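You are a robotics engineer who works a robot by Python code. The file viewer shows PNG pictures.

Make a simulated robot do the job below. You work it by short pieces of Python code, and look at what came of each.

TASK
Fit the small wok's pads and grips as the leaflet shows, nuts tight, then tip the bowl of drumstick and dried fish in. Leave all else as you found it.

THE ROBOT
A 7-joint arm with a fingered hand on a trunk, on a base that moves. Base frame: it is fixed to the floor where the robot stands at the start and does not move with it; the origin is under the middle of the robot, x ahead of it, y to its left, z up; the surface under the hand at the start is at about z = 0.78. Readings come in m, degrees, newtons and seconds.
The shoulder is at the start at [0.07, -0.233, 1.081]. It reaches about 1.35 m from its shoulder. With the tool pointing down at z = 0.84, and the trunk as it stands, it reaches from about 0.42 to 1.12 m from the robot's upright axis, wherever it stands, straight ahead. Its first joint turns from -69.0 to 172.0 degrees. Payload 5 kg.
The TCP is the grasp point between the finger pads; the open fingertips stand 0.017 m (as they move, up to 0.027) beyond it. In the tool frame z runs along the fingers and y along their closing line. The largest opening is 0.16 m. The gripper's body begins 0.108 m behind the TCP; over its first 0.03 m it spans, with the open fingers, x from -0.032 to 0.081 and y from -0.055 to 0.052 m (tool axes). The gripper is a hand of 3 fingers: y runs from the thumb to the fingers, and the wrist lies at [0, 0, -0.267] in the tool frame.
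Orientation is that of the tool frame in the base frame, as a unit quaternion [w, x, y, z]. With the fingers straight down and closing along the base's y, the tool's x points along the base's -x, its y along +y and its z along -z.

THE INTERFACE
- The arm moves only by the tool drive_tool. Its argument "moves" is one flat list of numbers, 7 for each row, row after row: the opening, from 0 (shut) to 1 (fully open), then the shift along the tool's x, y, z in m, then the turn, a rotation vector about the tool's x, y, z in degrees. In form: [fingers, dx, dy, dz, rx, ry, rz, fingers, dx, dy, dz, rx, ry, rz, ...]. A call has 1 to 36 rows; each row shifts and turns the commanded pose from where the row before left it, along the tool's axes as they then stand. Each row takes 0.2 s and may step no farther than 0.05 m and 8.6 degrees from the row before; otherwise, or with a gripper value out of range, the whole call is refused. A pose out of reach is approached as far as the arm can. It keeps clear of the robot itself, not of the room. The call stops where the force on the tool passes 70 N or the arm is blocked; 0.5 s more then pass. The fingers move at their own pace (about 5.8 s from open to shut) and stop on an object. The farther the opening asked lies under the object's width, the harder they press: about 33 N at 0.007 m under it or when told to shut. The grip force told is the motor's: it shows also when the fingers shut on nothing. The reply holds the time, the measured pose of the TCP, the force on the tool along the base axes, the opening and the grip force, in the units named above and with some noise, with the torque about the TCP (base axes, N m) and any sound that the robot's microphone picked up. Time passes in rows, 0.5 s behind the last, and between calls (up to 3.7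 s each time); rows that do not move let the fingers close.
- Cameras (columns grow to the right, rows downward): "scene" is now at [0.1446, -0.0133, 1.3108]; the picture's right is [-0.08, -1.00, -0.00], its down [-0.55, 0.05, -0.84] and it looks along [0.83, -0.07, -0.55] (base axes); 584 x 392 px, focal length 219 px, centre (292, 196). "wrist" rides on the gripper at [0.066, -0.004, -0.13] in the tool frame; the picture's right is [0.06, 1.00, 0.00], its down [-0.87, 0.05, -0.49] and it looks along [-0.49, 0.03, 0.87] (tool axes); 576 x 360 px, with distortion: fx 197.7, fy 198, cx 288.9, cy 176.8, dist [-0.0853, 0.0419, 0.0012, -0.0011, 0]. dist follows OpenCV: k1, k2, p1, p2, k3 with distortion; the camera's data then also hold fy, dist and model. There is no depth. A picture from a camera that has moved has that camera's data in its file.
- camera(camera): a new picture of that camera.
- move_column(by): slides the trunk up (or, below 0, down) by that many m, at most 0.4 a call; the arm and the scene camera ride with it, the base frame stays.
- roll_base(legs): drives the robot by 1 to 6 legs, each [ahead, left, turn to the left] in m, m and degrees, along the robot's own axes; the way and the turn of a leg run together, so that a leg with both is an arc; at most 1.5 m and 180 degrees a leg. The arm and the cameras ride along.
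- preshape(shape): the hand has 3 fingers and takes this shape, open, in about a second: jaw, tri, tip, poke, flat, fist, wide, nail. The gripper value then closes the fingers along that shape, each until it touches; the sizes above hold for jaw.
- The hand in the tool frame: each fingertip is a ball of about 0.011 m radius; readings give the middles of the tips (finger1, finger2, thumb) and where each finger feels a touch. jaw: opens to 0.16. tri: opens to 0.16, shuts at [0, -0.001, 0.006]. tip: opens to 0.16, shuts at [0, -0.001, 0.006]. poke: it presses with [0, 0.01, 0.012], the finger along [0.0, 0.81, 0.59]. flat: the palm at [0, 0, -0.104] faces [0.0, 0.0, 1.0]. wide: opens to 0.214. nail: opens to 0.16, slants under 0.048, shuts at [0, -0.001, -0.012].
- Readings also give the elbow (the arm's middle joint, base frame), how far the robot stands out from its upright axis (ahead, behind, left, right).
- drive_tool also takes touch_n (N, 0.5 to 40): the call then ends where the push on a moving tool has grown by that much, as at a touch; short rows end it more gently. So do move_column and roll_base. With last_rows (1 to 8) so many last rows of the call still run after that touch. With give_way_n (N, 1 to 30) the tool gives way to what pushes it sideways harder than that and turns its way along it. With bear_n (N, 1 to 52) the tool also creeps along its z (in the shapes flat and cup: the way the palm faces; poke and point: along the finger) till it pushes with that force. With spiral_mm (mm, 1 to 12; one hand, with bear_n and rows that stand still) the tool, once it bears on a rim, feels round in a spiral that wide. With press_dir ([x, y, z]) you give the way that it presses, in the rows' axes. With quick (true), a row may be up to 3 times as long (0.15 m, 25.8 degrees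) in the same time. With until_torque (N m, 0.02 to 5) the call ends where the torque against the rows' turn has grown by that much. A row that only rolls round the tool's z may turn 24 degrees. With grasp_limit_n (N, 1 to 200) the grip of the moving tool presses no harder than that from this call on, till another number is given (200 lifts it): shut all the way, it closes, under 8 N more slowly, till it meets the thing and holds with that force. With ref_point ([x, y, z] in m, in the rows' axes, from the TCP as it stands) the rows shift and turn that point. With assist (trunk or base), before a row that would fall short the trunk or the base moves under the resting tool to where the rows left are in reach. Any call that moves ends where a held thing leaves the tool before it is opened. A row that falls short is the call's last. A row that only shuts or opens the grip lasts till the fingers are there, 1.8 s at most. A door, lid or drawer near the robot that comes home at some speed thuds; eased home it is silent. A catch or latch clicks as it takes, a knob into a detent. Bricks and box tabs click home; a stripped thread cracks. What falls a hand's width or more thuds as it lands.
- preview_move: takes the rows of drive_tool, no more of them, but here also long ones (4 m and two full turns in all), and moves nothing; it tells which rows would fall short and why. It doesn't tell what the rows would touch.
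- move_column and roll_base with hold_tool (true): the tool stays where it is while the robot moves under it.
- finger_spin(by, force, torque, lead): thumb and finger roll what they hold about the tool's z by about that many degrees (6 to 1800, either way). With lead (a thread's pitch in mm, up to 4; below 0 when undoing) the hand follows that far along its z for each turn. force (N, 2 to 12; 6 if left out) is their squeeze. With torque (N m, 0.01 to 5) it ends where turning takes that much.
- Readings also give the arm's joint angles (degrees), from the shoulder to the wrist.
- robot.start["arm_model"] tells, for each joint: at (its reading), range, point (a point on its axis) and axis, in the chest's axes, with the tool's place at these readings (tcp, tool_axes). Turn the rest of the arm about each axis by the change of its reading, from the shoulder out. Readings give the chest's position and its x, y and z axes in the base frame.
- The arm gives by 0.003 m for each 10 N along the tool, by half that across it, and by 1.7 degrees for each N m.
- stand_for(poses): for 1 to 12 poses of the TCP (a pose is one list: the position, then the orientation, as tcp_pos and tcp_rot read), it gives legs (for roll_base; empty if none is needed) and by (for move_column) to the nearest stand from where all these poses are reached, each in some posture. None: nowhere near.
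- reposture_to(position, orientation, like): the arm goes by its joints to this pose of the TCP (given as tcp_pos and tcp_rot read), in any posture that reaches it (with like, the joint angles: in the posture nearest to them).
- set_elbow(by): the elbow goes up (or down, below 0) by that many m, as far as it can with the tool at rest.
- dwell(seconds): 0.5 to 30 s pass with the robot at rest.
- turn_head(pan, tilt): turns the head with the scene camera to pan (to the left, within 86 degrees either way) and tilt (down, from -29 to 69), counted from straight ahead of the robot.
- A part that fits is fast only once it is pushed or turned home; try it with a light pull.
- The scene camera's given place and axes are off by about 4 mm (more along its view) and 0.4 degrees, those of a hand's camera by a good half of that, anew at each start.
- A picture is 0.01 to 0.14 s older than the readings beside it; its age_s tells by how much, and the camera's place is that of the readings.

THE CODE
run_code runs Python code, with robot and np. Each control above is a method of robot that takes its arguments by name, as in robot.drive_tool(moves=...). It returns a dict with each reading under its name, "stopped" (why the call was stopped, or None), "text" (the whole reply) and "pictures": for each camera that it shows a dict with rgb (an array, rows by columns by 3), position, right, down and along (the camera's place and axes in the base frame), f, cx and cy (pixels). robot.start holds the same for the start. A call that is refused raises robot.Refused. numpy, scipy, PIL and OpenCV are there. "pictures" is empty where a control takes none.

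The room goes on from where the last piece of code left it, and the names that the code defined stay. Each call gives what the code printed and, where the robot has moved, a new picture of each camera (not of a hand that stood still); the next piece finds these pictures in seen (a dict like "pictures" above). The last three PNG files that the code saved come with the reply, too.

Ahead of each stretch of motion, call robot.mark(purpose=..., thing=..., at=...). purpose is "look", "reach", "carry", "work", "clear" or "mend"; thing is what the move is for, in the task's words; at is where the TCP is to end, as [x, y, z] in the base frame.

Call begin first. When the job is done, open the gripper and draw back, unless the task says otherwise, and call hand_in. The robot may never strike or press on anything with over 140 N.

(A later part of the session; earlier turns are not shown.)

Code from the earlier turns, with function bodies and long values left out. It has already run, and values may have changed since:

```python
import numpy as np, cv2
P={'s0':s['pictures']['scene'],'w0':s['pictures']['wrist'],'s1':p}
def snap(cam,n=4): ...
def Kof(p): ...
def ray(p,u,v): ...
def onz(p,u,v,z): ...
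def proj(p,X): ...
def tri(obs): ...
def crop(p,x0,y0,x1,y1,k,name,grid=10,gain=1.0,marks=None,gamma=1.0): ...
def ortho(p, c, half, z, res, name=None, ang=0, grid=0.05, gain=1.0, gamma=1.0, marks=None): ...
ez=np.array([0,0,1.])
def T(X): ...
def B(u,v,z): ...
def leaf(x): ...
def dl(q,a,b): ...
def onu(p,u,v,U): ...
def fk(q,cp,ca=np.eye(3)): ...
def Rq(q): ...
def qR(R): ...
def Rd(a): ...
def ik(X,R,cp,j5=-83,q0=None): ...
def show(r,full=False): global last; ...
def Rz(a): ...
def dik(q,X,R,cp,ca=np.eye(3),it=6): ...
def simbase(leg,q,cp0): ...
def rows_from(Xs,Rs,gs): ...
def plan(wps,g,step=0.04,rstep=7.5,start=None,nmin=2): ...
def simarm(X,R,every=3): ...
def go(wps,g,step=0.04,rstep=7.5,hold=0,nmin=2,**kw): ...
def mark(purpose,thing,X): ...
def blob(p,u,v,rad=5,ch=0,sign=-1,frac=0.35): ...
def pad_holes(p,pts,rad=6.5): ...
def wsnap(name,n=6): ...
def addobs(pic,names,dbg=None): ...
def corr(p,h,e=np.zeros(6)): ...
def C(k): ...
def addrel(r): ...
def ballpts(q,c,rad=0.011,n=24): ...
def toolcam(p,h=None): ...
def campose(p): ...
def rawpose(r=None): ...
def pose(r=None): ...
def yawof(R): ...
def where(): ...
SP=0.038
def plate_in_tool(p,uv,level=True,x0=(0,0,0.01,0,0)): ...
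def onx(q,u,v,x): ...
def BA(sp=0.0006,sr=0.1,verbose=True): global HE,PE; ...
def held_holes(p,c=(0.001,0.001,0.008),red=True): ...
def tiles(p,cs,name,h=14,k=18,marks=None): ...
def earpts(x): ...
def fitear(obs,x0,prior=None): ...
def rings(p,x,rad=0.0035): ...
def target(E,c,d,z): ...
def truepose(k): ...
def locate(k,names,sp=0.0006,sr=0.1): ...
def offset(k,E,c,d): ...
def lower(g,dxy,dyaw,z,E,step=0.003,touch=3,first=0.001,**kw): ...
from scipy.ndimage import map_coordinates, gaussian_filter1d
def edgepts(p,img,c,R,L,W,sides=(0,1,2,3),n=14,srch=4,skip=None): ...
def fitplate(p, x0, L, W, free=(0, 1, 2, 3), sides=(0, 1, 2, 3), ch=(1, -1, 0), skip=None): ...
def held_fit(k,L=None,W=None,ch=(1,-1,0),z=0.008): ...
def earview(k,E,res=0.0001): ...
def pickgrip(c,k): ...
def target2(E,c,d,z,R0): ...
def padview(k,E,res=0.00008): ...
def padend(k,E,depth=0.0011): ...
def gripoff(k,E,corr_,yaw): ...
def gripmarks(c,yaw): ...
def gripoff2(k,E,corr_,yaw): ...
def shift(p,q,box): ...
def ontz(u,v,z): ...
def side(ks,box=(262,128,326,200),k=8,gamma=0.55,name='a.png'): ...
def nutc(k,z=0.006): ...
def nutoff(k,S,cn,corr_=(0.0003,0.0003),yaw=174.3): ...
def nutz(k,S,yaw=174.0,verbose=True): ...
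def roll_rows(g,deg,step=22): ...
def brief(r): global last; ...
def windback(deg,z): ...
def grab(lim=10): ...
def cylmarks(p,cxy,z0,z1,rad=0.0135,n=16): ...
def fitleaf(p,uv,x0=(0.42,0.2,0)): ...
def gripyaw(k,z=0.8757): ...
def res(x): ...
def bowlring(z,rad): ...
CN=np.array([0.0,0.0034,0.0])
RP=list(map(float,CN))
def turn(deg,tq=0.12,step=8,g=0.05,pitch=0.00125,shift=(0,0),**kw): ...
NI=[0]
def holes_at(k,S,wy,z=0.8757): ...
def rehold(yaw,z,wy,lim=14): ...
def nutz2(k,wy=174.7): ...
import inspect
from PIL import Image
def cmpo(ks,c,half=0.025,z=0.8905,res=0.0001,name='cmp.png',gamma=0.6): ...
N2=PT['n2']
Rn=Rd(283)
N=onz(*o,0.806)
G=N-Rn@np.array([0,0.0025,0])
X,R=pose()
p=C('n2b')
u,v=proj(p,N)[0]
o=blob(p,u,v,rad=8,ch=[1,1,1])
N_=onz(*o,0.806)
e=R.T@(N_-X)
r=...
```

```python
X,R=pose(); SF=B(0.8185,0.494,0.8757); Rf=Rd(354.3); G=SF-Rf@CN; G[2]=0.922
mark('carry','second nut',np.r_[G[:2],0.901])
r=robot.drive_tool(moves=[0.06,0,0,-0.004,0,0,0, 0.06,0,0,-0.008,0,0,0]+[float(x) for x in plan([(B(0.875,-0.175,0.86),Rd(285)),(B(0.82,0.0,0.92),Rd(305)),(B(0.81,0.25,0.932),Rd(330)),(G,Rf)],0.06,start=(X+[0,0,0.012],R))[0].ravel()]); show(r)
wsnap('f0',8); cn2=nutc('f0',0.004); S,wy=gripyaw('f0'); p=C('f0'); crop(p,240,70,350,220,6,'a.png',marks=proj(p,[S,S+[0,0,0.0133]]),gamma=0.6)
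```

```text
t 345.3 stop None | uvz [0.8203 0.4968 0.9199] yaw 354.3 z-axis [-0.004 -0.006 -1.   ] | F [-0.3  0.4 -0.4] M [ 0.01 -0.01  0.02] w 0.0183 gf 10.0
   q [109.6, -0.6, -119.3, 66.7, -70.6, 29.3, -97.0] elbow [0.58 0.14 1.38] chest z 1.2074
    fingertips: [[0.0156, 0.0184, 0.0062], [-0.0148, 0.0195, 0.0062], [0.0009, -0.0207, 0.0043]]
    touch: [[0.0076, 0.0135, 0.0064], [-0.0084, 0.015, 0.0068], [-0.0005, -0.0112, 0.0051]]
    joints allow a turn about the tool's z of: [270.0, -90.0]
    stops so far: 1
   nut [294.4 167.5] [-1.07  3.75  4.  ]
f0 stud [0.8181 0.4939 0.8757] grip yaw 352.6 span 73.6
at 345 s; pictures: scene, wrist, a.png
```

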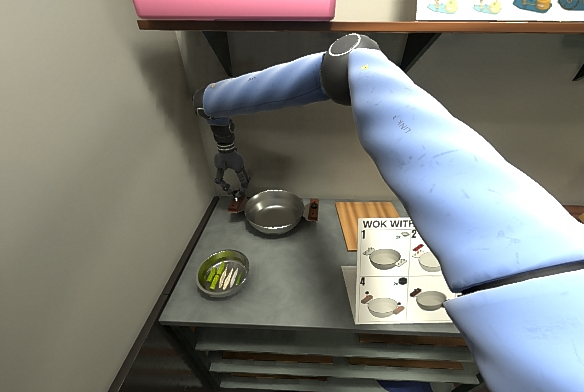

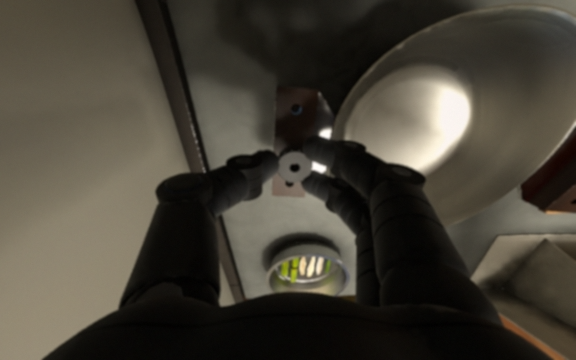

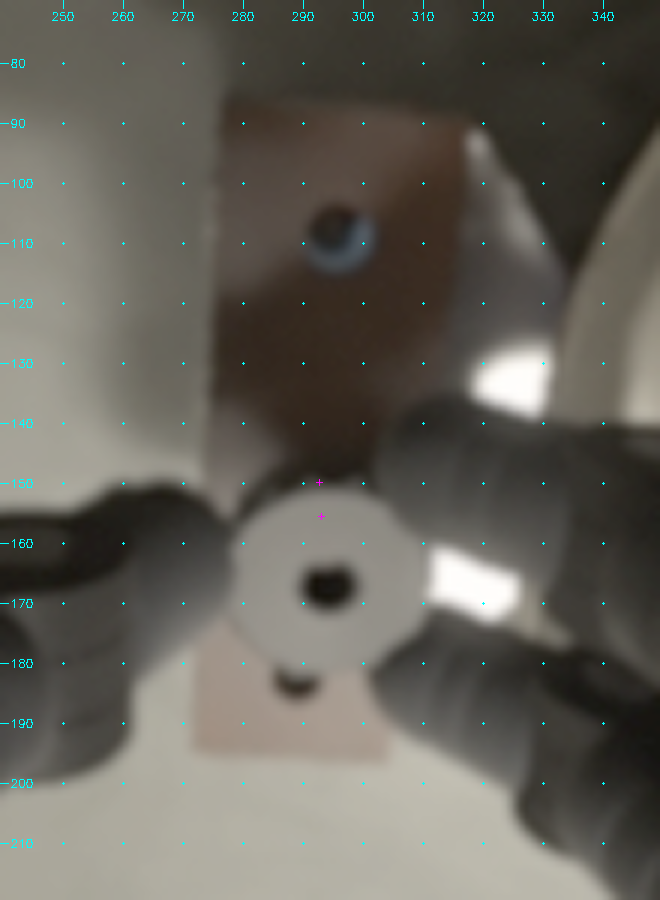

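```python
print(list(P.keys()))
ks=[k for k in P if isinstance(P[k],dict) and P[k]['rgb'].shape[0]==360 and np.linalg.norm((np.array(P[k]['position'])-SF)[:2])<0.12]
for k in ks: print(k,T(P[k]['position']))
e=nutoff('f0',S,nutc('f0',0.004),corr_=(0,0),yaw=353.3)
```

```text
['s0', 'w0', 's1', 'w1', 's2', 's3', 's4', 'w4', 'w5', 's5', 'w6', 'w7', 'w8', 'w9', 'w10', 'w11', 'w12', 'w13', 'w14', 'w15', 'w16', 'w17', 'w18', 'w19', 'w20', 'w21', 'w22', 'w23', 'w24', 'w25a', 'w25', 'w26', 'w27', 'w28', 'w29', 'w30', 'w31', 'w32', 'w33', 'w34a', 'w34', 'w35', 'w36', 'w37', 'w38', 'w39', 'w40', 'w41', 'w42', 'w43', 'w44', 'w45', 'w46', 'w47', 'w48', 'w49', 'w50', 'w51', 'w52', 's6', 'w53', 'w54', 'w55', 'w56', 's7', 'w57', 's8', 'w58', 's9', 'w59', 'w60', 'w61', 'w62', 'w63', 'w64', 'w65', 'w66', 'w67', 'r1', 'r1g', 'r2', 'r2g', 'r3', 'r3g', 'w68', 'w69', 'r4', 'r4g', 'w70', 's_a', 'w_a', 'w_b', 'w_c', 's_b', 'n2a', 'n2b', 'n2c', 'f0']
w20 [0.8068 0.4523 1.041 ]
w21 [0.7564 0.496  1.0344]
w22 [0.7549 0.4977 1.0071]
w23 [0.7551 0.4982 1.0426]
w35 [0.7587 0.4967 1.0467]
w36 [0.7555 0.4983 1.0411]
w37 [0.7561 0.4954 1.0412]
w38 [0.7548 0.4958 1.0383]
w39 [0.756  0.4956 1.0368]
w40 [0.7571 0.4967 1.0183]
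w41 [0.7567 0.4954 1.0106]
w42 [0.7543 0.4952 1.0448]
f0 [0.8868 0.4953 1.0485]
   nut [294.4 167.5] [-1.07  3.75  4.  ]
f0 [297.  110.5] stud [0.8168 0.4936 0.8755] offset mm [-2.11  0.1  25.87]
at 345 s; pictures: none, as the robot has not moved
```

```python
c=B(0.8185,0.494,0.8757)
ims=[ortho(C(k),c,0.06,z,0.00015,ang=-42.45-6,grid=None,gamma=0.55,marks=[c,c+SP*Rd(354)[:,0],c-SP*Rd(354)[:,0]])[:,230:570] for k,z in(('w42',0.8757),('w42',0.889),('w23',0.8625),('f0',0.8757))]
Image.fromarray(np.hstack(ims)).save('cmp.png')
```

```text
at 345 s; pictures: cmp.png
```

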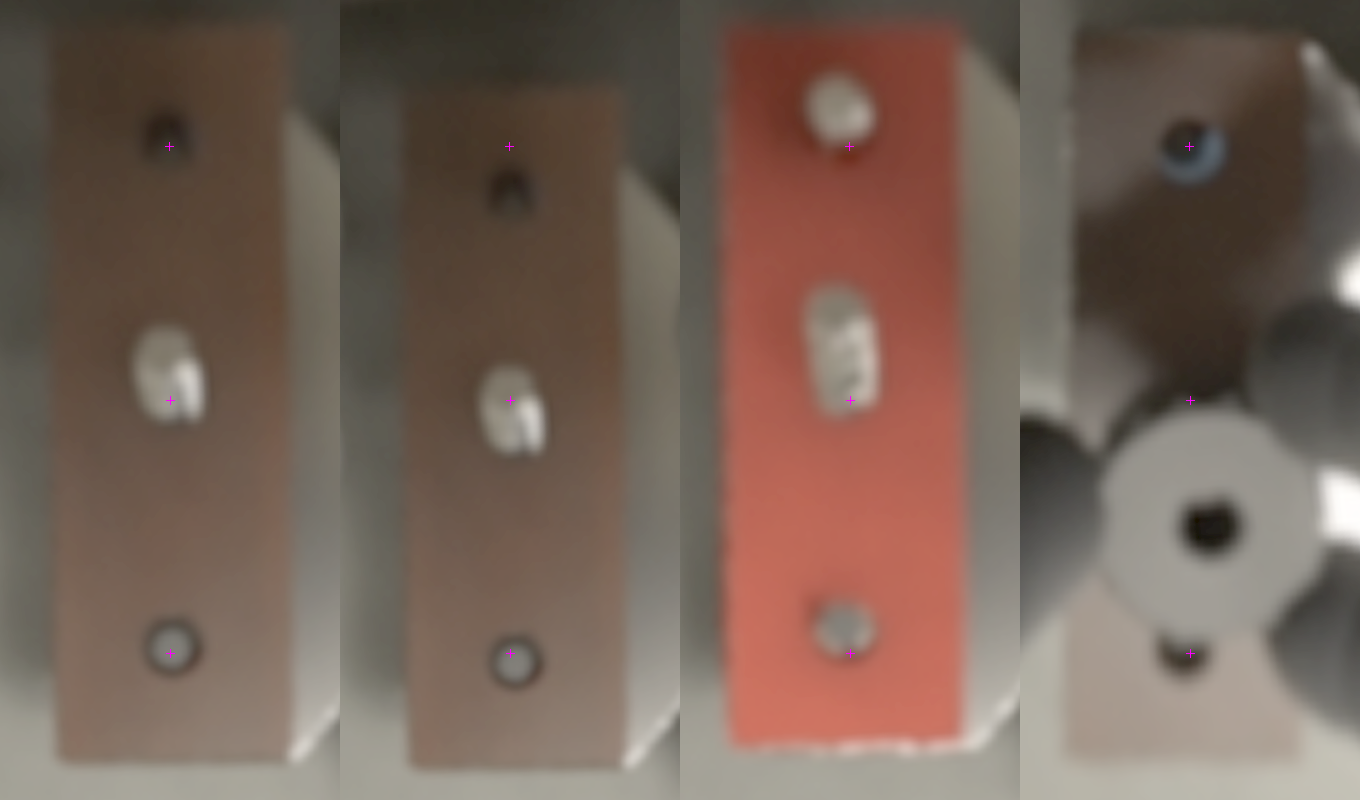

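```python
X,R=pose(); Rf=Rd(354.3); cnb=np.array([-0.0011,0.00375,0.017])
S=B(0.8172,0.4944,0.8757); G=S-Rf@cnb
r=go([(np.r_[G[:2],0.912],Rf),(np.r_[G[:2],0.899],Rf)],0.06,step=0.0025,touch_n=1.5)
wsnap('f1',8); e=nutoff('f1',S,nutc('f1',0.004),corr_=(0,0),yaw=353.3); print(T(pose()[0]))
def gview(ks,c,name='cmp.png'):
    ims=[]
    for k in ks:
        X,R=truepose(k); ims.append(ortho(C(k),c,0.06,0.8757,0.00015,ang=-42.45-6.7,grid=None,gamma=0.55,marks=[c,c+SP*Rd(353.3)[:,0],c-SP*Rd(353.3)[:,0],X+R@cnb])[:,230:570])
    Image.fromarray(np.hstack(ims)).save(name)
gview(['f0','f1'],S); side(['f0','f1'])
```

```text
t 347.5 stop stopped in row 8: the force on the tool changed by as much as was asked; the commanded pose now lies on the row's line, as far along as the tool got | uvz [0.819  0.4972 0.908 ] yaw 354.3 z-axis [-0.004 -0.006 -1.   ] | F [0.1 1.5 1. ] M [ 0.01 -0.04  0.03] w 0.0184 gf 9.7
   q [109.2, -0.7, -120.4, 67.1, -69.1, 29.3, -96.1] elbow [0.58 0.15 1.38] chest z 1.2078
    fingertips: [[0.0156, 0.0184, 0.0062], [-0.0148, 0.0195, 0.0062], [0.0009, -0.0207, 0.0043]]
    touch: [[0.0082, 0.0146, 0.0046], [-0.0087, 0.015, 0.0061], [-0.0008, -0.0108, 0.005]]
    joints allow a turn about the tool's z of: [270.0, -90.0]
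    stops so far: 1
    stopped in row 8: the force on the tool changed by as much as was asked; the commanded pose now lies on the row's line, as far along as the tool got
   nut [294.1 167.4] [-1.    3.56  4.  ]
f1 [297.7 113.3] stud [0.8167 0.4944 0.8755] offset mm [-2.08  0.42 14.2 ]
[0.8203 0.4981 0.9067]
at 348 s; pictures: scene, wrist, cmp.png, a.png
```

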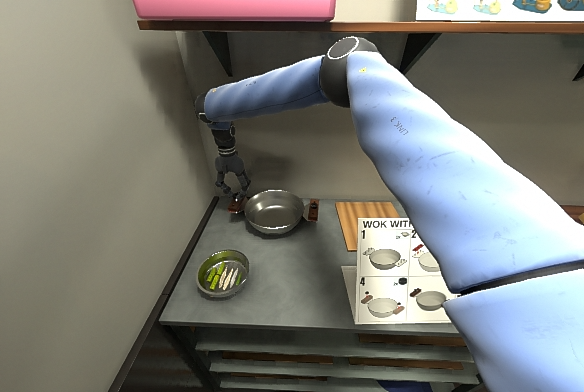

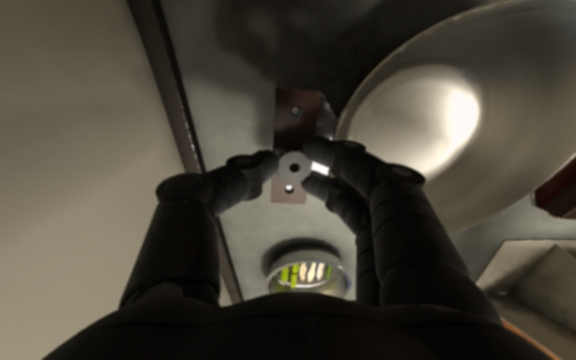

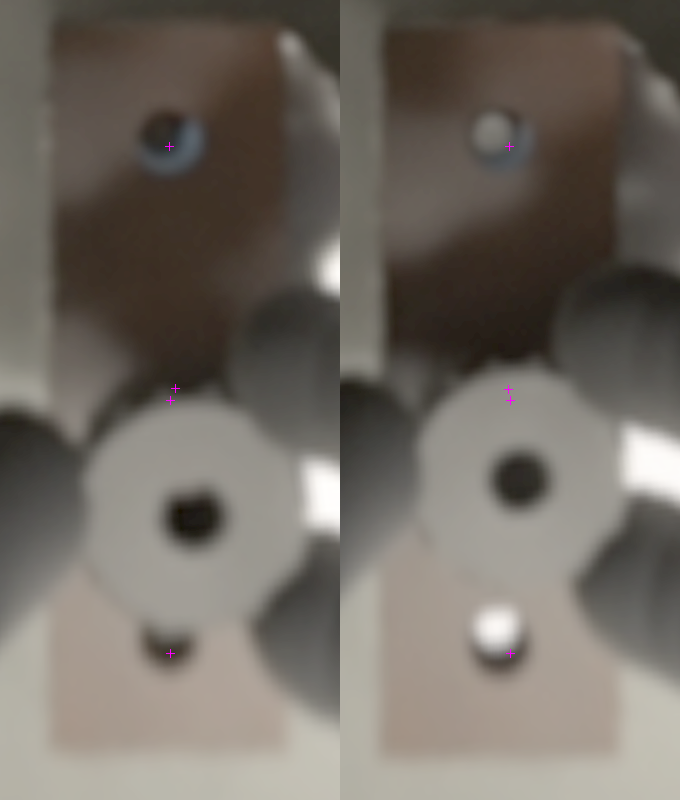

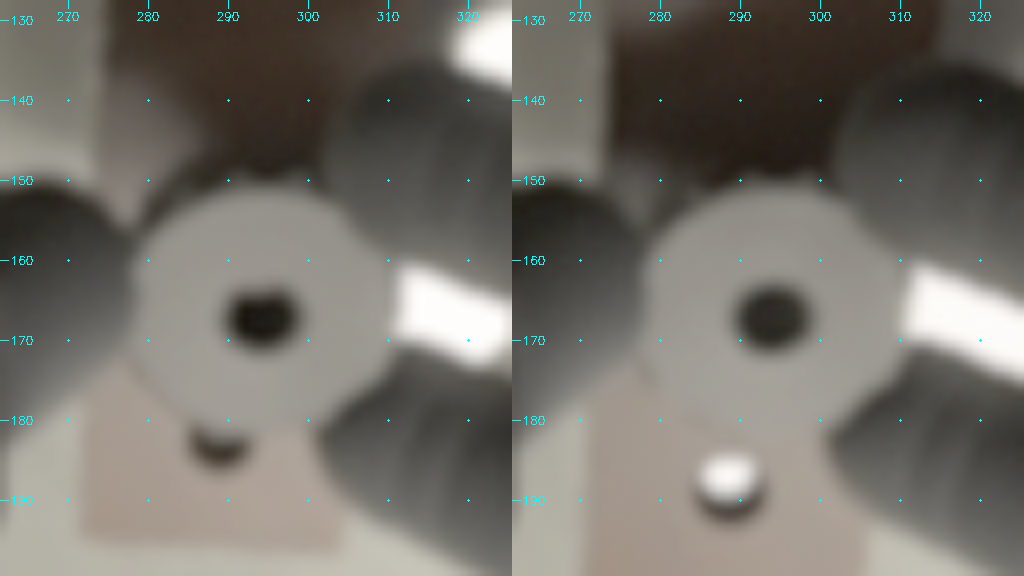

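```python
r=robot.drive_tool(moves=[0.06,-0.0008,-0.0009,0,0,0,0]*2+[0.06,0,0,0,0,0,0]*8,bear_n=2.5); brief(r); print(r['fingertips'],r.get('touch'))
wsnap('f2',8); nutc('f2',0.004); gview(['f1','f2'],S); side(['f1','f2']); print(nutz2('f1',353.3),nutz2('f2',353.3))
```

```text
t 349.7 [0.818  0.4998 0.9012] axis [0.8177 0.4964] yaw 354.3 F [-0.1 -1.   0.3] Mz -0.04 w 0.0183 gf 10.2 j7 -95.7 el [0.58 0.14 1.38] | 
[[0.0156, 0.0184, 0.0062], [-0.0148, 0.0195, 0.0062], [0.0009, -0.0207, 0.0043]] [[0.0076, 0.0138, 0.0055], [-0.0088, 0.0146, 0.006], [-0.0008, -0.0097, 0.0055]]
   nut [294.5 167.5] [-1.09  3.83  4.  ]
21.2 15.6
at 350 s; pictures: scene, wrist, cmp.png, a.png
```

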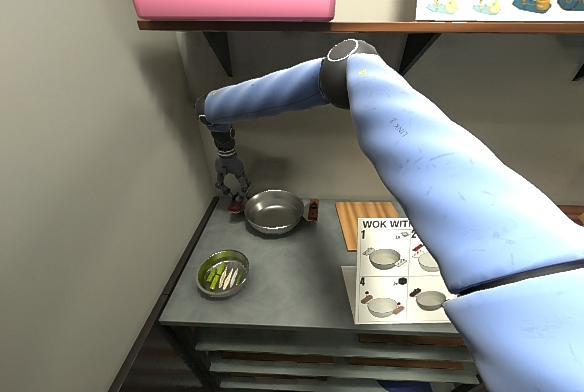

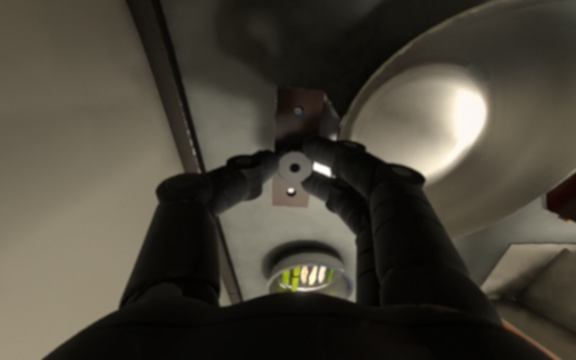

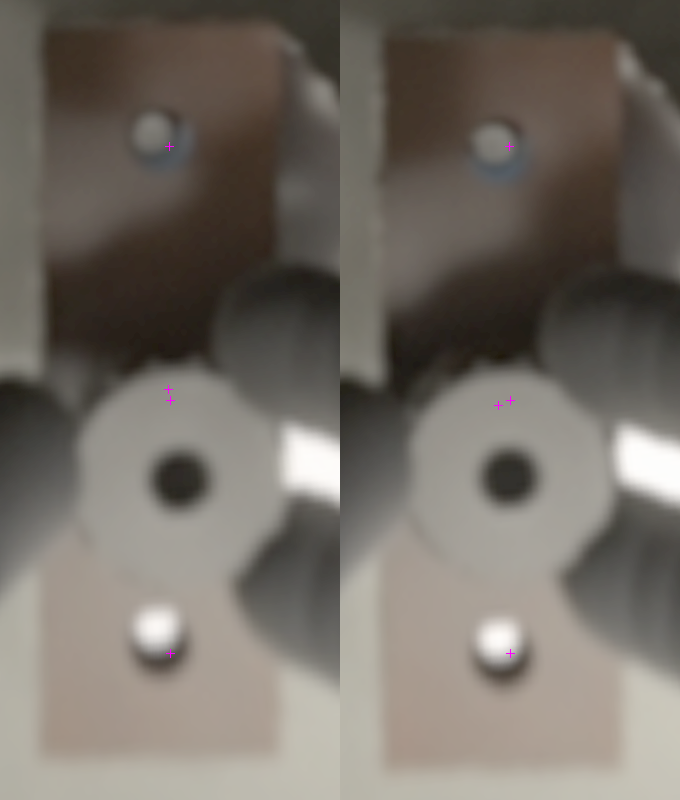

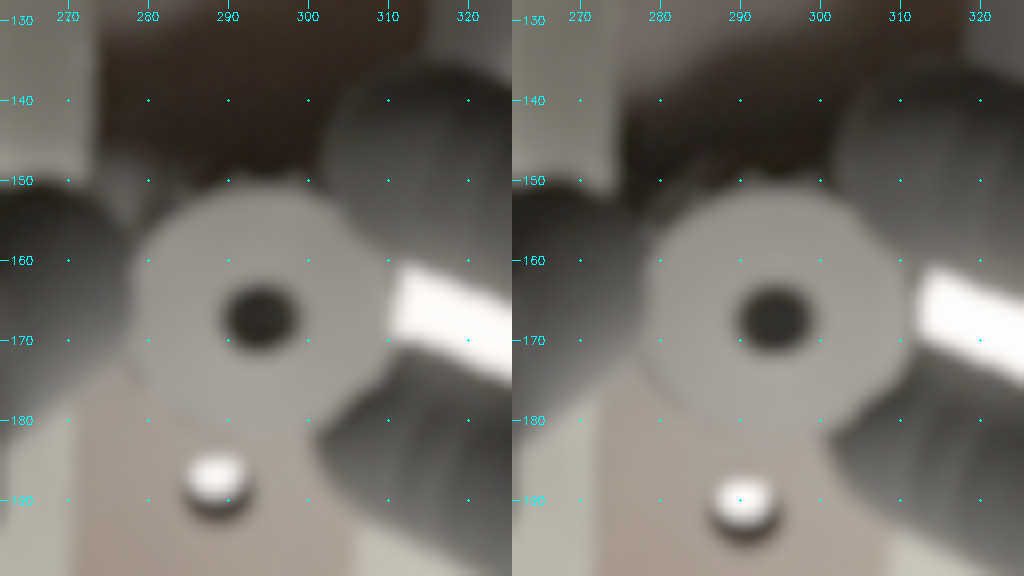

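```python
X,R=pose(); mark('work','nut on the far grip',X-[0,0,0.004])
r=robot.drive_tool(moves=[0.06,0,0,0,0,0,2]+[0.06,0,0,0,0,0,4]*6,bear_n=2.2,ref_point=RP); brief(r); print(r['fingertips'],r.get('touch'))
wsnap('f3',8); nutc('f3',0.002); side(['f2','f3'])
X,R=pose(); ang=np.arange(0,225,8); simarm([X]*len(ang),[R@Rz(a) for a in ang],every=7)
```

```text
t 351.5 [0.8199 0.4991 0.9012] axis [0.8181 0.4962] yaw 328.4 F [-1.3 -2.3  2.3] Mz 0.02 w 0.0183 gf 9.7 j7 -72.7 el [0.59 0.14 1.35] | 
[[0.0156, 0.0184, 0.0062], [-0.0156, 0.021, 0.006], [0.0009, -0.0207, 0.0043]] [[0.0076, 0.0135, 0.0062], [-0.0086, 0.015, 0.0054], [-0.0011, -0.0105, 0.0045]]
   nut [295.  167.6] [-0.11  4.08  2.  ]
0 [0.82  0.499 0.901] [ 106.    0. -116.   65.  -73.   25.  -73.] el [0.59 0.14 1.35] w5 [0.78 0.51 1.25] w6 [0.82 0.5  1.17] err 0.0
7 [0.82  0.499 0.901] [ 102.    2. -107.   63.  -80.   18.  -21.] el [0.6  0.13 1.31] w5 [0.79 0.51 1.26] w6 [0.82 0.5  1.17] err 0.0
14 [0.82  0.499 0.901] [ 100.    2. -102.   62.  -84.   14.   33.] el [0.61 0.13 1.29] w5 [0.8  0.51 1.26] w6 [0.82 0.5  1.17] err 0.0
21 [0.82  0.499 0.901] [ 100.    2. -102.   62.  -84.   14.   89.] el [0.61 0.13 1.29] w5 [0.8  0.51 1.26] w6 [0.82 0.5  1.17] err 0.0
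28 [0.82  0.499 0.901] [ 100.    2. -102.   62.  -84.   14.  145.] el [0.61 0.13 1.29] w5 [0.8  0.51 1.26] w6 [0.82 0.5  1.17] err 0.0
at 351 s; pictures: scene, wrist, a.png
```

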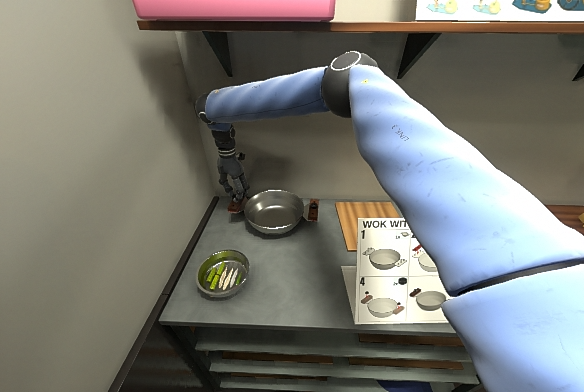

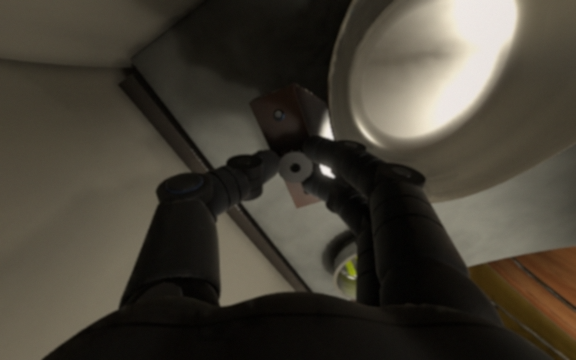

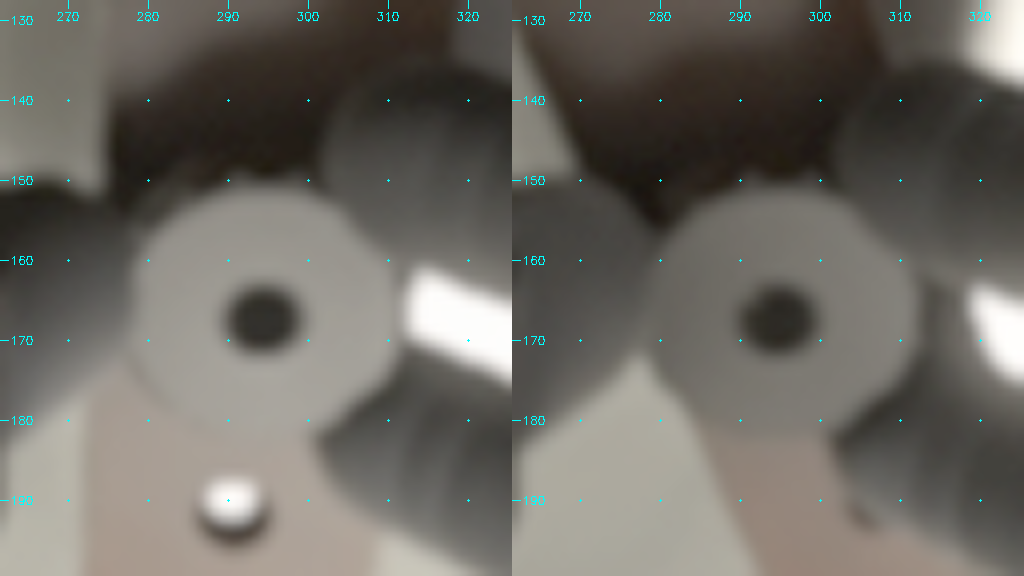

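```python
r=turn(220,shift=(-0.0005,-0.0008),g=0.06); print(r['joint angles'])
wsnap('f4',8); nutc('f4',0.002); side(['f3','f4'])
```

```text
t 357.5 [0.8132 0.4952 0.8997] axis [0.8164 0.4963] yaw 108.3 F [2.6 5.5 1.1] Mz -0.01 w 0.0177 gf 9.6 j7 148.8 el [0.59 0.13 1.36] | 
     tips [[0.0156, 0.0184, 0.0062], [-0.0156, 0.021, 0.006], [-0.0001, -0.0187, 0.0057]] touch [[0.0096, 0.0151, 0.006], [-0.0096, 0.0159, 0.0058], [-0.0011, -0.01, 0.005]]
[106.8, 1.2, -115.4, 68.1, -72.5, 24.5, 148.8]
   nut [295.4 167.3] [0.12 4.43 2.  ]
at 357 s; pictures: scene, wrist, a.png
```

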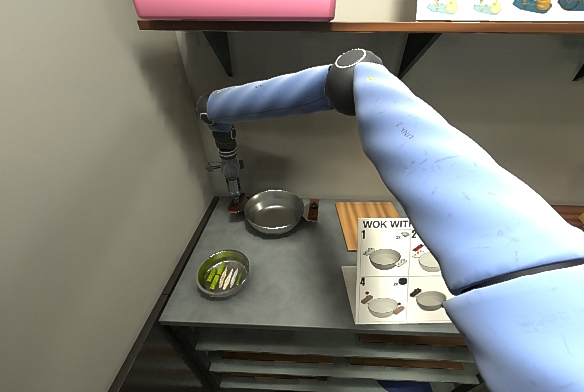

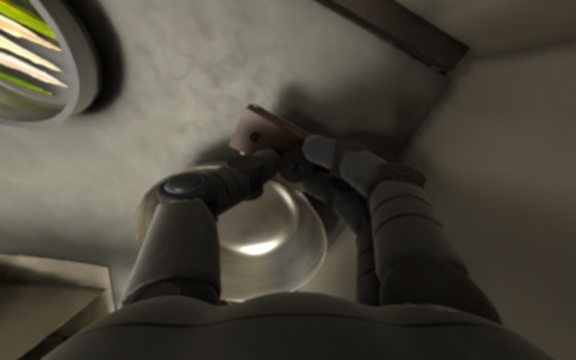

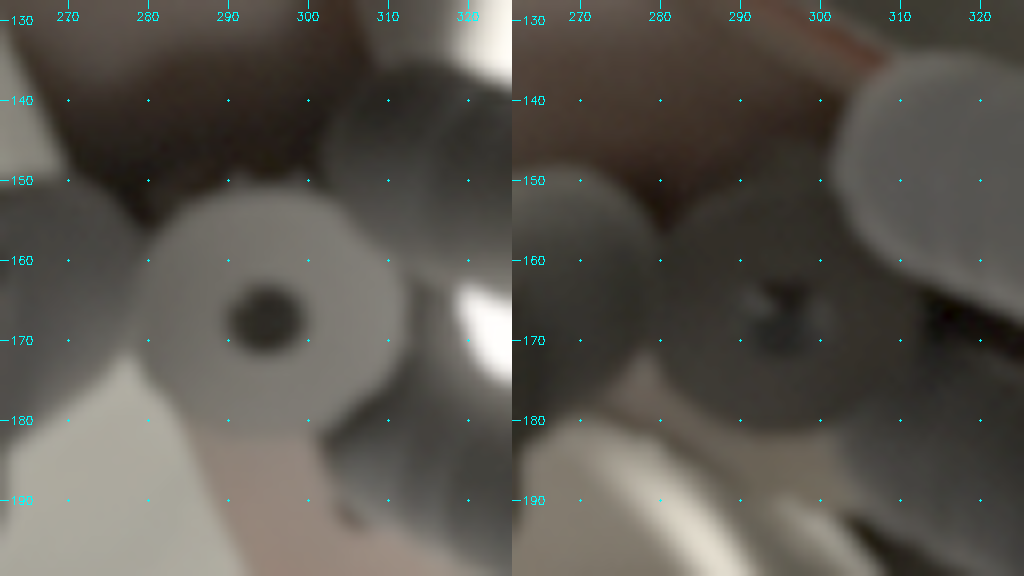

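```python
X,R=truepose('f2'); A=X+R@CN; H=holes_at('f2',A,353.6); BIAS=(A-H); BIAS[2]=0; print('bias',T(BIAS)*1e3)
def rehold(yaw,z,wy,lim=14,bias=np.zeros(3)):
    X,R=pose(); S=X+R@CN; deg=(yaw-yawof(R))%360
    r=robot.drive_tool(moves=[0.22,0,0,-0.0005,0,0,0, 0.22,0,0,-0.001,0,0,0, 0.22,0,0,-0.004,0,0,0, 0.22,0,0,-0.003,0,0,0]); brief(r)
    assert r.get('touch') is None and r['gripper_force']<1 and pose()[0][2]>0.9, 'not clear'
    r=robot.drive_tool(moves=roll_rows(0.22,-deg,22),ref_point=RP,until_torque=0.2); brief(r)
    assert not r['stopped']
    NI[0]+=1;k='r%d'%NI[0]; wsnap(k,8); S=holes_at(k,S,wy)+bias; print('   stud',T(S),'nutz2',nutz2(k,wy))
    R=Rd(yaw); G=S-R@CN; G[2]=z
    assert np.linalg.norm((G-pose()[0])[:2])<0.006
    rows,_,_=plan([(G,R)],0.2,0.005,nmin=3); r=robot.drive_tool(moves=[float(x) for x in rows.ravel()]+[0.2,0,0,0,0,0,0]); brief(r)
    r=robot.drive_tool(moves=[0.05,0,0,0,0,0,0]*2,grasp_limit_n=lim); brief(r); print('     tips',r['fingertips'],'touch',r.get('touch'))
    wsnap(k+'g',8); return k
assert np.linalg.norm(BIAS)<0.003
k=rehold(354.3,0.8985,353.6,bias=0.7*BIAS); side(['f2',k,k+'g'],k=7)
```

```text
bias [3.3071 1.0339 0.    ]
Traceback (most recent call last):
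  File "code109", line 14, in <module>
    assert np.linalg.norm(BIAS)<0.003
           ^^^^^^^^^^^^^^^^^^^^^^^^^^
AssertionError
at 357 s; pictures: none, as the robot has not moved
```

```python
def edges_at(k,S,wy=353.6,z=0.8757):
    p=C(k);a=p['rgb'].astype(float);img=(a[...,0]-a[...,1])-0.03*a[...,1];d=Rd(wy)[:,0];l=np.cross(ez,d);S=np.r_[S[:2],z];s=np.arange(-0.009,0.009,0.0001)
    def edge(n,o,t,ts):
        pr=[map_coordinates(img,proj(p,S+(o+x)*n+np.outer(ts,t))[:,::-1].T,order=1).mean() for x in s]
        return s[gaussian_filter1d(pr,12,order=1,mode='nearest').argmin()]
    a_=edge(d,0.0555,l,np.linspace(-0.008,0.012,21)); b_=edge(l,0.018,d,np.linspace(0.022,0.05,29))
    return S+a_*d+b_*l
for k in('f0','f1','f2','f3'):
    X,R=truepose(k);A=X+R@CN;print(k,T(A)[:2],T(edges_at(k,A))[:2])
```

```text
f0 [0.82   0.4938] [0.8179 0.4942]
f1 [0.8199 0.4947] [0.8182 0.4955]
f2 [0.8177 0.4964] [0.8164 0.4958]
f3 [0.8181 0.4962] [0.8168 0.4948]
at 357 s; pictures: none, as the robot has not moved
```

```python
def rehold(yaw,z,wy,lim=14,bias=B(0.0008,0.0008,0)):
    X,R=pose(); S=X+R@CN; deg=(yaw-yawof(R))%360
    r=robot.drive_tool(moves=[0.22,0,0,-0.0005,0,0,0, 0.22,0,0,-0.001,0,0,0, 0.22,0,0,-0.004,0,0,0, 0.22,0,0,-0.003,0,0,0]); brief(r)
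    assert r.get('touch') is None and r['gripper_force']<1 and pose()[0][2]>0.9, 'not clear'
    r=robot.drive_tool(moves=roll_rows(0.22,-deg,22),ref_point=RP,until_torque=0.2); brief(r)
    assert not r['stopped']
    NI[0]+=1;k='r%d'%NI[0]; wsnap(k,8); S=edges_at(k,edges_at(k,S,wy),wy)+bias; print('   stud',T(S))
    R=Rd(yaw); G=S-R@CN; G[2]=z
    assert np.linalg.norm((G-pose()[0])[:2])<0.007
    rows,_,_=plan([(G,R)],0.2,0.005,nmin=3); r=robot.drive_tool(moves=[float(x) for x in rows.ravel()]+[0.2,0,0,0,0,0,0]); brief(r)
    r=robot.drive_tool(moves=[0.05,0,0,0,0,0,0]*2,grasp_limit_n=lim); brief(r); print('     tips',r['fingertips'],'touch',r.get('touch'))
    wsnap(k+'g',8); return k
def nutz3(k,wy=353.6):
    p=C(k);X,R=truepose(k);S=edges_at(k,X+R@CN,wy);d=Rd(wy)[:,0];y=np.cross(d,ez)
    img=p['rgb'].astype(float).sum(2);zs=np.arange(0.878,0.908,0.0001);t=np.radians(np.linspace(-30,25,15))
    pr=[map_coordinates(img,proj(p,np.r_[S[:2],z]+0.0135*(np.cos(t)[:,None]*d+np.sin(t)[:,None]*y))[:,::-1].T,order=1).mean() for z in zs]
    return round((zs[np.abs(gaussian_filter1d(pr,15,order=1,mode='nearest')).argmax()]-0.8757)*1e3,1)
k=rehold(354.3,0.8985,353.6); side(['f2',k,k+'g'],k=7); print([nutz3(x) for x in('f1','f2',k,k+'g')])
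```

```text
t 360.2 [0.8138 0.4939 0.9082] axis [0.817  0.4949] yaw 108.5 F [ 0.5  1.  -0.1] Mz 0.0 w 0.0351 gf 0.0 j7 148.2 el [0.59 0.13 1.36] | 
t 363.2 [0.8167 0.499  0.9091] axis [0.8164 0.4956] yaw 354.2 F [ 0.1 -0.2  0. ] Mz 0.0 w 0.0351 gf 0.0 j7 -73.8 el [0.52 0.2  1.47] | 
   stud [0.8178 0.496  0.8757]
t 364.4 [0.819  0.4997 0.8968] axis [0.8186 0.4963] yaw 354.0 F [-0.6  0.2  1.3] Mz -0.01 w 0.0311 gf 0.1 j7 -78.9 el [0.54 0.19 1.45] | 
t 365.8 [0.8192 0.4995 0.8967] axis [0.8188 0.4961] yaw 353.9 F [ 0.1 -0.3  0.2] Mz -0.02 w 0.0215 gf 8.7 j7 -78.9 el [0.54 0.19 1.45] | 
     tips [[0.0155, 0.0194, 0.0059], [-0.0149, 0.0196, 0.0063], [-0.0005, -0.0201, 0.0047]] touch [[0.0082, 0.014, 0.006], [-0.0092, 0.0148, 0.0054], [-0.0014, -0.0104, 0.0041]]
[np.float64(24.5), np.float64(20.6), np.float64(19.9), np.float64(19.2)]
at 366 s; pictures: scene, wrist, a.png
```

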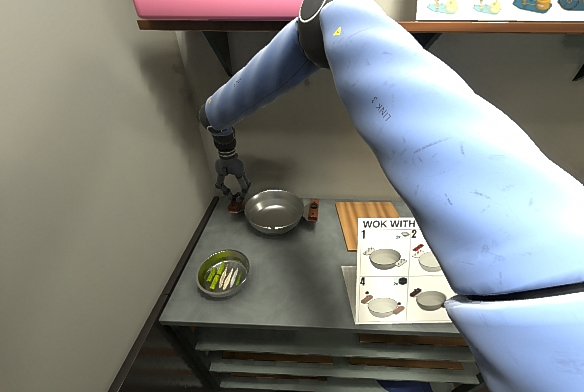

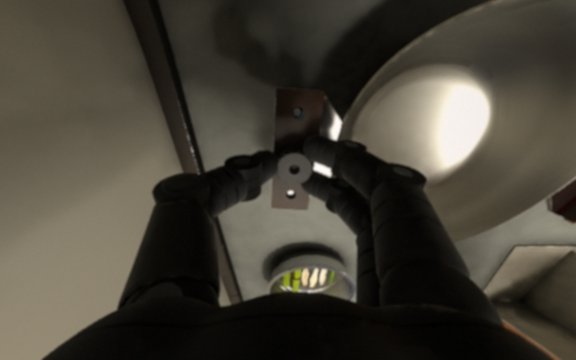

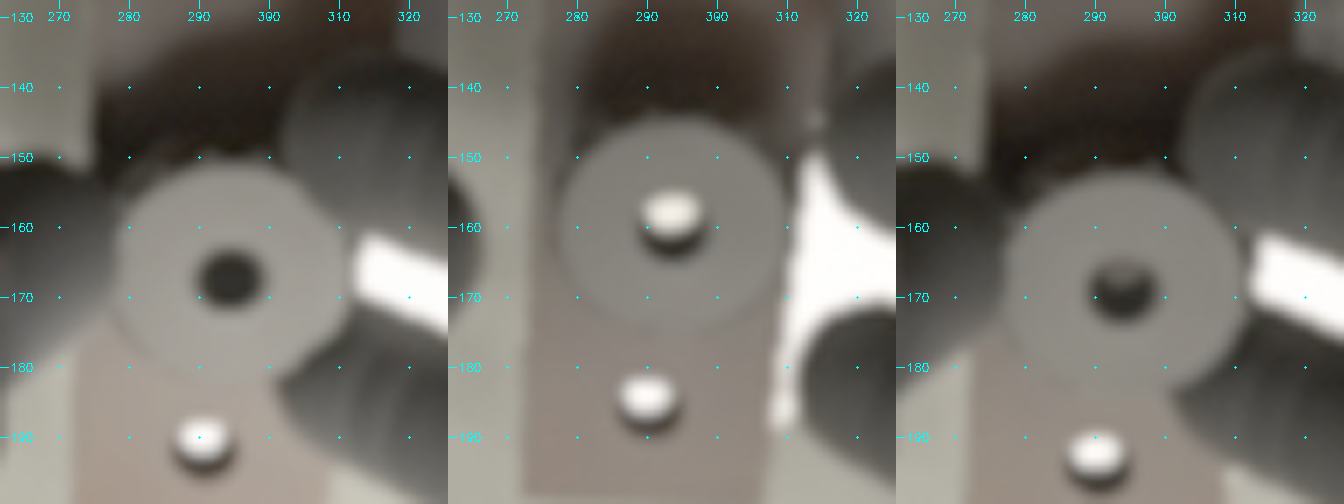

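```python
r=turn(240,pitch=0.0); print(r['joint angles'])
if not r['stopped']:
    k=rehold(354.3,0.899,353.6); side([k,k+'g'],k=7); print([nutz3(x) for x in(k,k+'g')])
```

```text
t 372.5 [0.8146 0.4945 0.898 ] axis [0.8177 0.4958] yaw 114.1 F [ 1.7  2.5 -0.2] Mz 0.07 w 0.0186 gf 14.0 j7 142.4 el [0.59 0.13 1.35] | 
     tips [[0.0155, 0.0194, 0.0059], [-0.0149, 0.0196, 0.0063], [-0.0004, -0.0193, 0.0041]] touch [[0.0088, 0.0141, 0.0061], [-0.0093, 0.014, 0.0059], [-0.0027, -0.0098, 0.0045]]
[106.4, 1.0, -115.2, 67.5, -73.0, 24.1, 142.4]
t 374.4 [0.8141 0.4934 0.9058] axis [0.8172 0.4948] yaw 114.4 F [-0.8  0.4  0. ] Mz 0.01 w 0.0355 gf 0.2 j7 142.0 el [0.59 0.13 1.36] | 
t 377.3 [0.8165 0.4986 0.9049] axis [0.8161 0.4952] yaw 354.8 F [ 0.3 -0.4  0.4] Mz -0.01 w 0.0355 gf 0.0 j7 -73.7 el [0.52 0.2  1.47] | 
   stud [0.8174 0.4958 0.8757]
t 378.6 [0.819  0.5006 0.8988] axis [0.8186 0.4972] yaw 354.2 F [ 0.6 -1.1 -0.3] Mz 0.0 w 0.0345 gf 0.1 j7 -78.4 el [0.54 0.2  1.45] | 
t 379.6 [0.8189 0.5005 0.8984] axis [0.8185 0.4971] yaw 354.2 F [-0.3 -0.2  0.3] Mz -0.01 w 0.0189 gf 13.9 j7 -78.4 el [0.54 0.2  1.45] | 
     tips [[0.0151, 0.0188, 0.0058], [-0.0151, 0.0194, 0.006], [-0.0001, -0.0201, 0.0033]] touch [[0.0095, 0.012, 0.0055], [-0.0103, 0.0116, 0.0057], [-0.0001, -0.0109, 0.004]]
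[np.float64(18.8), np.float64(18.1)]
at 380 s; pictures: scene, wrist, a.png
```

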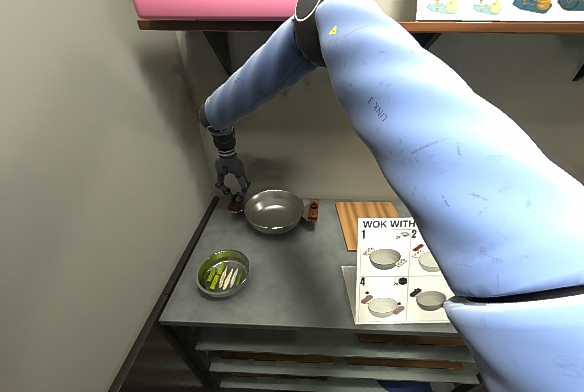

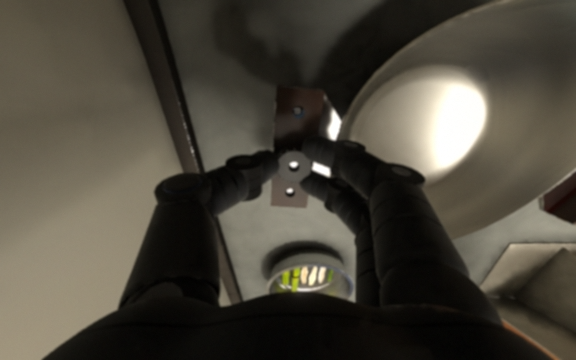

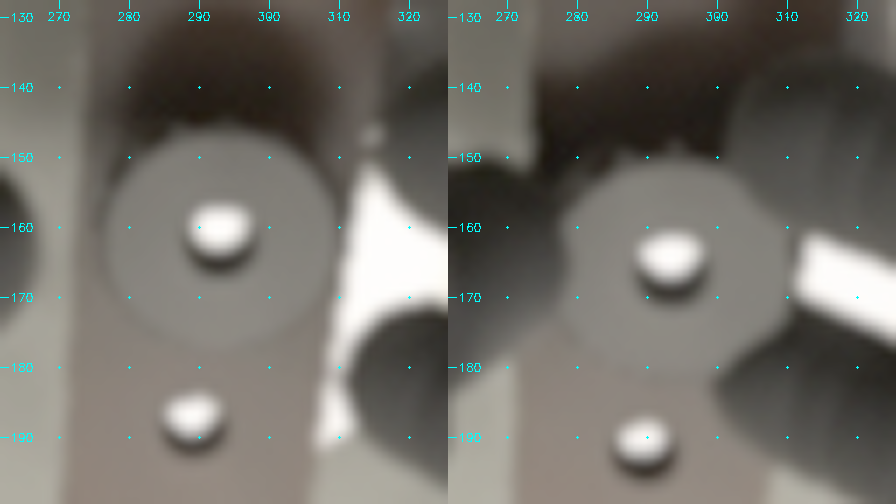

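```python
ks=[]
for z in (0.8983,0.8978):
    r=turn(250,pitch=0.0008 if pose()[0][2]>0.8972 else 0)
    if r['stopped'] or abs(r['wrist_torque'][2])>0.15: break
    k=rehold(354.3,z,353.6); ks+=[k,k+'g']; print([nutz3(x) for x in(k,k+'g')])
    if pose()[0][2]<0.8958: print('low'); break
if ks: side(ks,k=5)
```

```text
t 386.7 [0.8159 0.4958 0.8981] axis [0.8192 0.4967] yaw 104.2 F [-0.4  1.6  0.2] Mz 0.06 w 0.0171 gf 14.6 j7 151.4 el [0.6  0.13 1.35] | 
     tips [[0.0151, 0.0188, 0.0058], [-0.0151, 0.0194, 0.006], [-0.0001, -0.0198, 0.0052]] touch [[0.0105, 0.0122, 0.0065], [-0.0113, 0.0119, 0.0054], [-0.0008, -0.0095, 0.0048]]
t 388.7 [0.8167 0.4949 0.9092] axis [0.82   0.4958] yaw 104.5 F [-0.1  0.1  0.4] Mz 0.05 w 0.0343 gf 0.0 j7 150.8 el [0.59 0.13 1.35] | 
t 391.8 [0.8189 0.501  0.9093] axis [0.8186 0.4977] yaw 354.3 F [ 0.7  0.8 -0.5] Mz 0.02 w 0.0343 gf 0.1 j7 -74.7 el [0.52 0.2  1.47] | 
   stud [0.8191 0.4968 0.8757]
t 393.0 [0.8205 0.4984 0.8972] axis [0.8202 0.495 ] yaw 354.1 F [ 0.6 -0.2 -0.1] Mz 0.03 w 0.0321 gf 0.0 j7 -79.1 el [0.54 0.19 1.45] | 
t 394.1 [0.8203 0.4993 0.8972] axis [0.8199 0.4959] yaw 354.1 F [-0.   0.5  0.1] Mz 0.01 w 0.0199 gf 9.9 j7 -79.1 el [0.54 0.19 1.45] | 
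     tips [[0.0149, 0.0182, 0.0052], [-0.0147, 0.0205, 0.0056], [0.0006, -0.0202, 0.0033]] touch [[0.0101, 0.0116, 0.0051], [-0.0104, 0.0128, 0.0063], [0.0013, -0.0116, 0.0037]]
[np.float64(18.0), np.float64(17.8)]
t 401.1 [0.8168 0.495  0.8963] axis [0.8201 0.4958] yaw 104.0 F [0.1 3.1 0.3] Mz 0.04 w 0.0185 gf 13.5 j7 151.1 el [0.59 0.13 1.34] | 
     tips [[0.0149, 0.0182, 0.0052], [-0.0151, 0.019, 0.0063], [0.0006, -0.0202, 0.0033]] touch [[0.0102, 0.0111, 0.0053], [-0.0097, 0.0135, 0.0069], [0.0016, -0.01, 0.0038]]
t 403.2 [0.8176 0.4937 0.9058] axis [0.8209 0.4946] yaw 104.1 F [ 0.5  0.2 -0.2] Mz -0.01 w 0.0356 gf 0.0 j7 152.5 el [0.59 0.13 1.36] | 
t 406.2 [0.8207 0.4977 0.9058] axis [0.8204 0.4944] yaw 354.8 F [ 0.7 -1.  -0.4] Mz 0.04 w 0.0357 gf 0.0 j7 -75.3 el [0.52 0.2  1.47] | 
   stud [0.8216 0.4939 0.8757]
t 407.3 [0.8221 0.4991 0.8972] axis [0.8217 0.4958] yaw 354.1 F [ 0.3 -0.2  0.5] Mz -0.03 w 0.0299 gf 0.0 j7 -78.5 el [0.54 0.19 1.45] | 
t 408.7 [0.8221 0.4991 0.8971] axis [0.8218 0.4957] yaw 354.2 F [-0.1 -0.4  0.4] Mz 0.02 w 0.0196 gf 10.1 j7 -78.6 el [0.54 0.19 1.45] | 
     tips [[0.0144, 0.0191, 0.0059], [-0.0154, 0.0197, 0.0064], [-0.0007, -0.0197, 0.004]] touch [[0.0094, 0.0125, 0.0063], [-0.0107, 0.0115, 0.0056], [0.0009, -0.0109, 0.0042]]
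[np.float64(16.2), np.float64(16.6)]
at 409 s; pictures: scene, wrist, a.png
```

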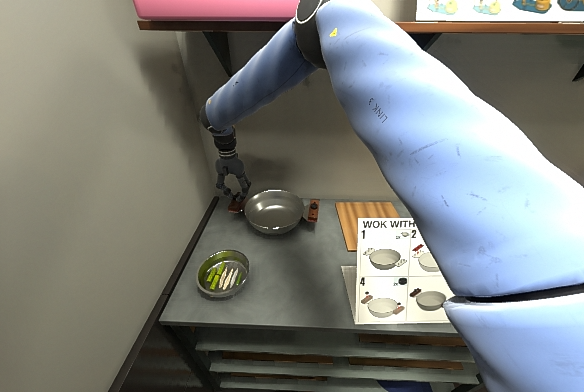

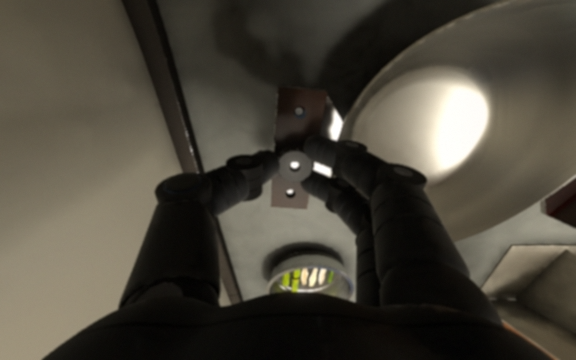

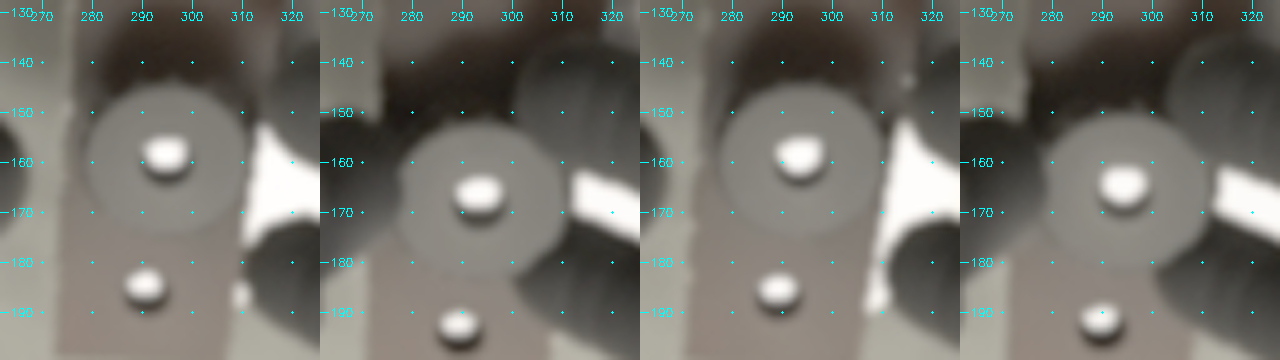

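```python
ks=[]
for z in (0.8978,0.8978):
    r=turn(250,pitch=0.0008 if pose()[0][2]>0.8975 else 0,shift=(-0.0005,0.0003))
    if r['stopped'] or abs(r['wrist_torque'][2])>0.15: break
    k=rehold(354.3,z,353.0,bias=B(-0.0002,0.0008,0)); ks+=[k,k+'g']; print([nutz3(x,353) for x in(k,k+'g')])
    if pose()[0][2]<0.8958: print('low'); break
wsnap('f5',8); side(ks[-3:]+['f5'],k=5)
```

```text
t 415.6 [0.8162 0.4947 0.8958] axis [0.8195 0.4955] yaw 104.3 F [ 1.3 -1.1  0.1] Mz 0.02 w 0.0189 gf 14.1 j7 151.3 el [0.6  0.13 1.34] | 
     tips [[0.0144, 0.0191, 0.0059], [-0.0148, 0.0191, 0.0056], [-0.0004, -0.0187, 0.0044]] touch [[0.0101, 0.0133, 0.0054], [-0.0109, 0.0117, 0.0062], [0.0013, -0.0096, 0.0034]]
t 417.6 [0.8163 0.4949 0.9077] axis [0.8196 0.4957] yaw 104.3 F [ 0.3 -0.5 -0.4] Mz -0.01 w 0.0357 gf 0.1 j7 151.2 el [0.59 0.13 1.35] | 
t 420.6 [0.8216 0.4989 0.907 ] axis [0.8213 0.4955] yaw 354.3 F [-0.1 -0.4  0.8] Mz -0.01 w 0.0357 gf 0.0 j7 -73.7 el [0.52 0.21 1.47] | 
   stud [0.8203 0.4964 0.8757]
t 421.8 [0.8205 0.4987 0.8975] axis [0.8201 0.4953] yaw 354.1 F [-0.2 -0.1  0.4] Mz 0.02 w 0.0302 gf 0.0 j7 -79.6 el [0.54 0.19 1.44] | 
t 423.5 [0.8202 0.4987 0.8974] axis [0.8199 0.4953] yaw 354.1 F [-0.1 -0.3  0.3] Mz 0.02 w 0.0205 gf 11.5 j7 -79.5 el [0.54 0.19 1.45] | 
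     tips [[0.0154, 0.019, 0.005], [-0.0155, 0.0192, 0.006], [-0.0005, -0.02, 0.0034]] touch [[0.0101, 0.0133, 0.0048], [-0.0098, 0.0118, 0.0051], [0.0011, -0.0108, 0.0032]]
[np.float64(15.7), np.float64(15.8)]
t 430.6 [0.816  0.4955 0.8978] axis [0.8193 0.4963] yaw 104.2 F [ 1.2 -1.2 -0.3] Mz 0.11 w 0.0177 gf 13.9 j7 151.1 el [0.59 0.13 1.34] | 
     tips [[0.0147, 0.0182, 0.0061], [-0.0155, 0.0192, 0.006], [-0.0005, -0.02, 0.0034]] touch [[0.0109, 0.0122, 0.0058], [-0.0103, 0.0132, 0.0051], [0.0009, -0.0111, 0.0039]]
t 432.7 [0.8161 0.4962 0.9066] axis [0.8194 0.497 ] yaw 104.3 F [ 0.3 -1.2 -0.1] Mz 0.02 w 0.035 gf 0.0 j7 151.6 el [0.59 0.13 1.35] | 
t 435.7 [0.8191 0.5003 0.9051] axis [0.8187 0.4969] yaw 354.4 F [-0.3  0.6  0.7] Mz 0.01 w 0.0348 gf 0.1 j7 -74.1 el [0.52 0.2  1.47] | 
   stud [0.8172 0.4971 0.8757]
t 436.8 [0.8182 0.5013 0.8999] axis [0.8179 0.4979] yaw 354.2 F [-0.1  0.4  0. ] Mz -0.04 w 0.0318 gf 0.1 j7 -78.3 el [0.53 0.19 1.46] | 
t 438.2 [0.8185 0.5    0.899 ] axis [0.8182 0.4966] yaw 354.2 F [-0.3 -0.5  0.2] Mz 0.05 w 0.0202 gf 13.9 j7 -78.3 el [0.54 0.2  1.45] | 
     tips [[0.0156, 0.0204, 0.0061], [-0.0156, 0.0186, 0.0061], [0.0001, -0.0182, 0.0035]] touch [[0.0084, 0.014, 0.0056], [-0.0092, 0.0142, 0.0057], [0.0018, -0.0104, 0.0054]]
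[np.float64(14.2), np.float64(15.0)]
at 438 s; pictures: scene, wrist, a.png
```

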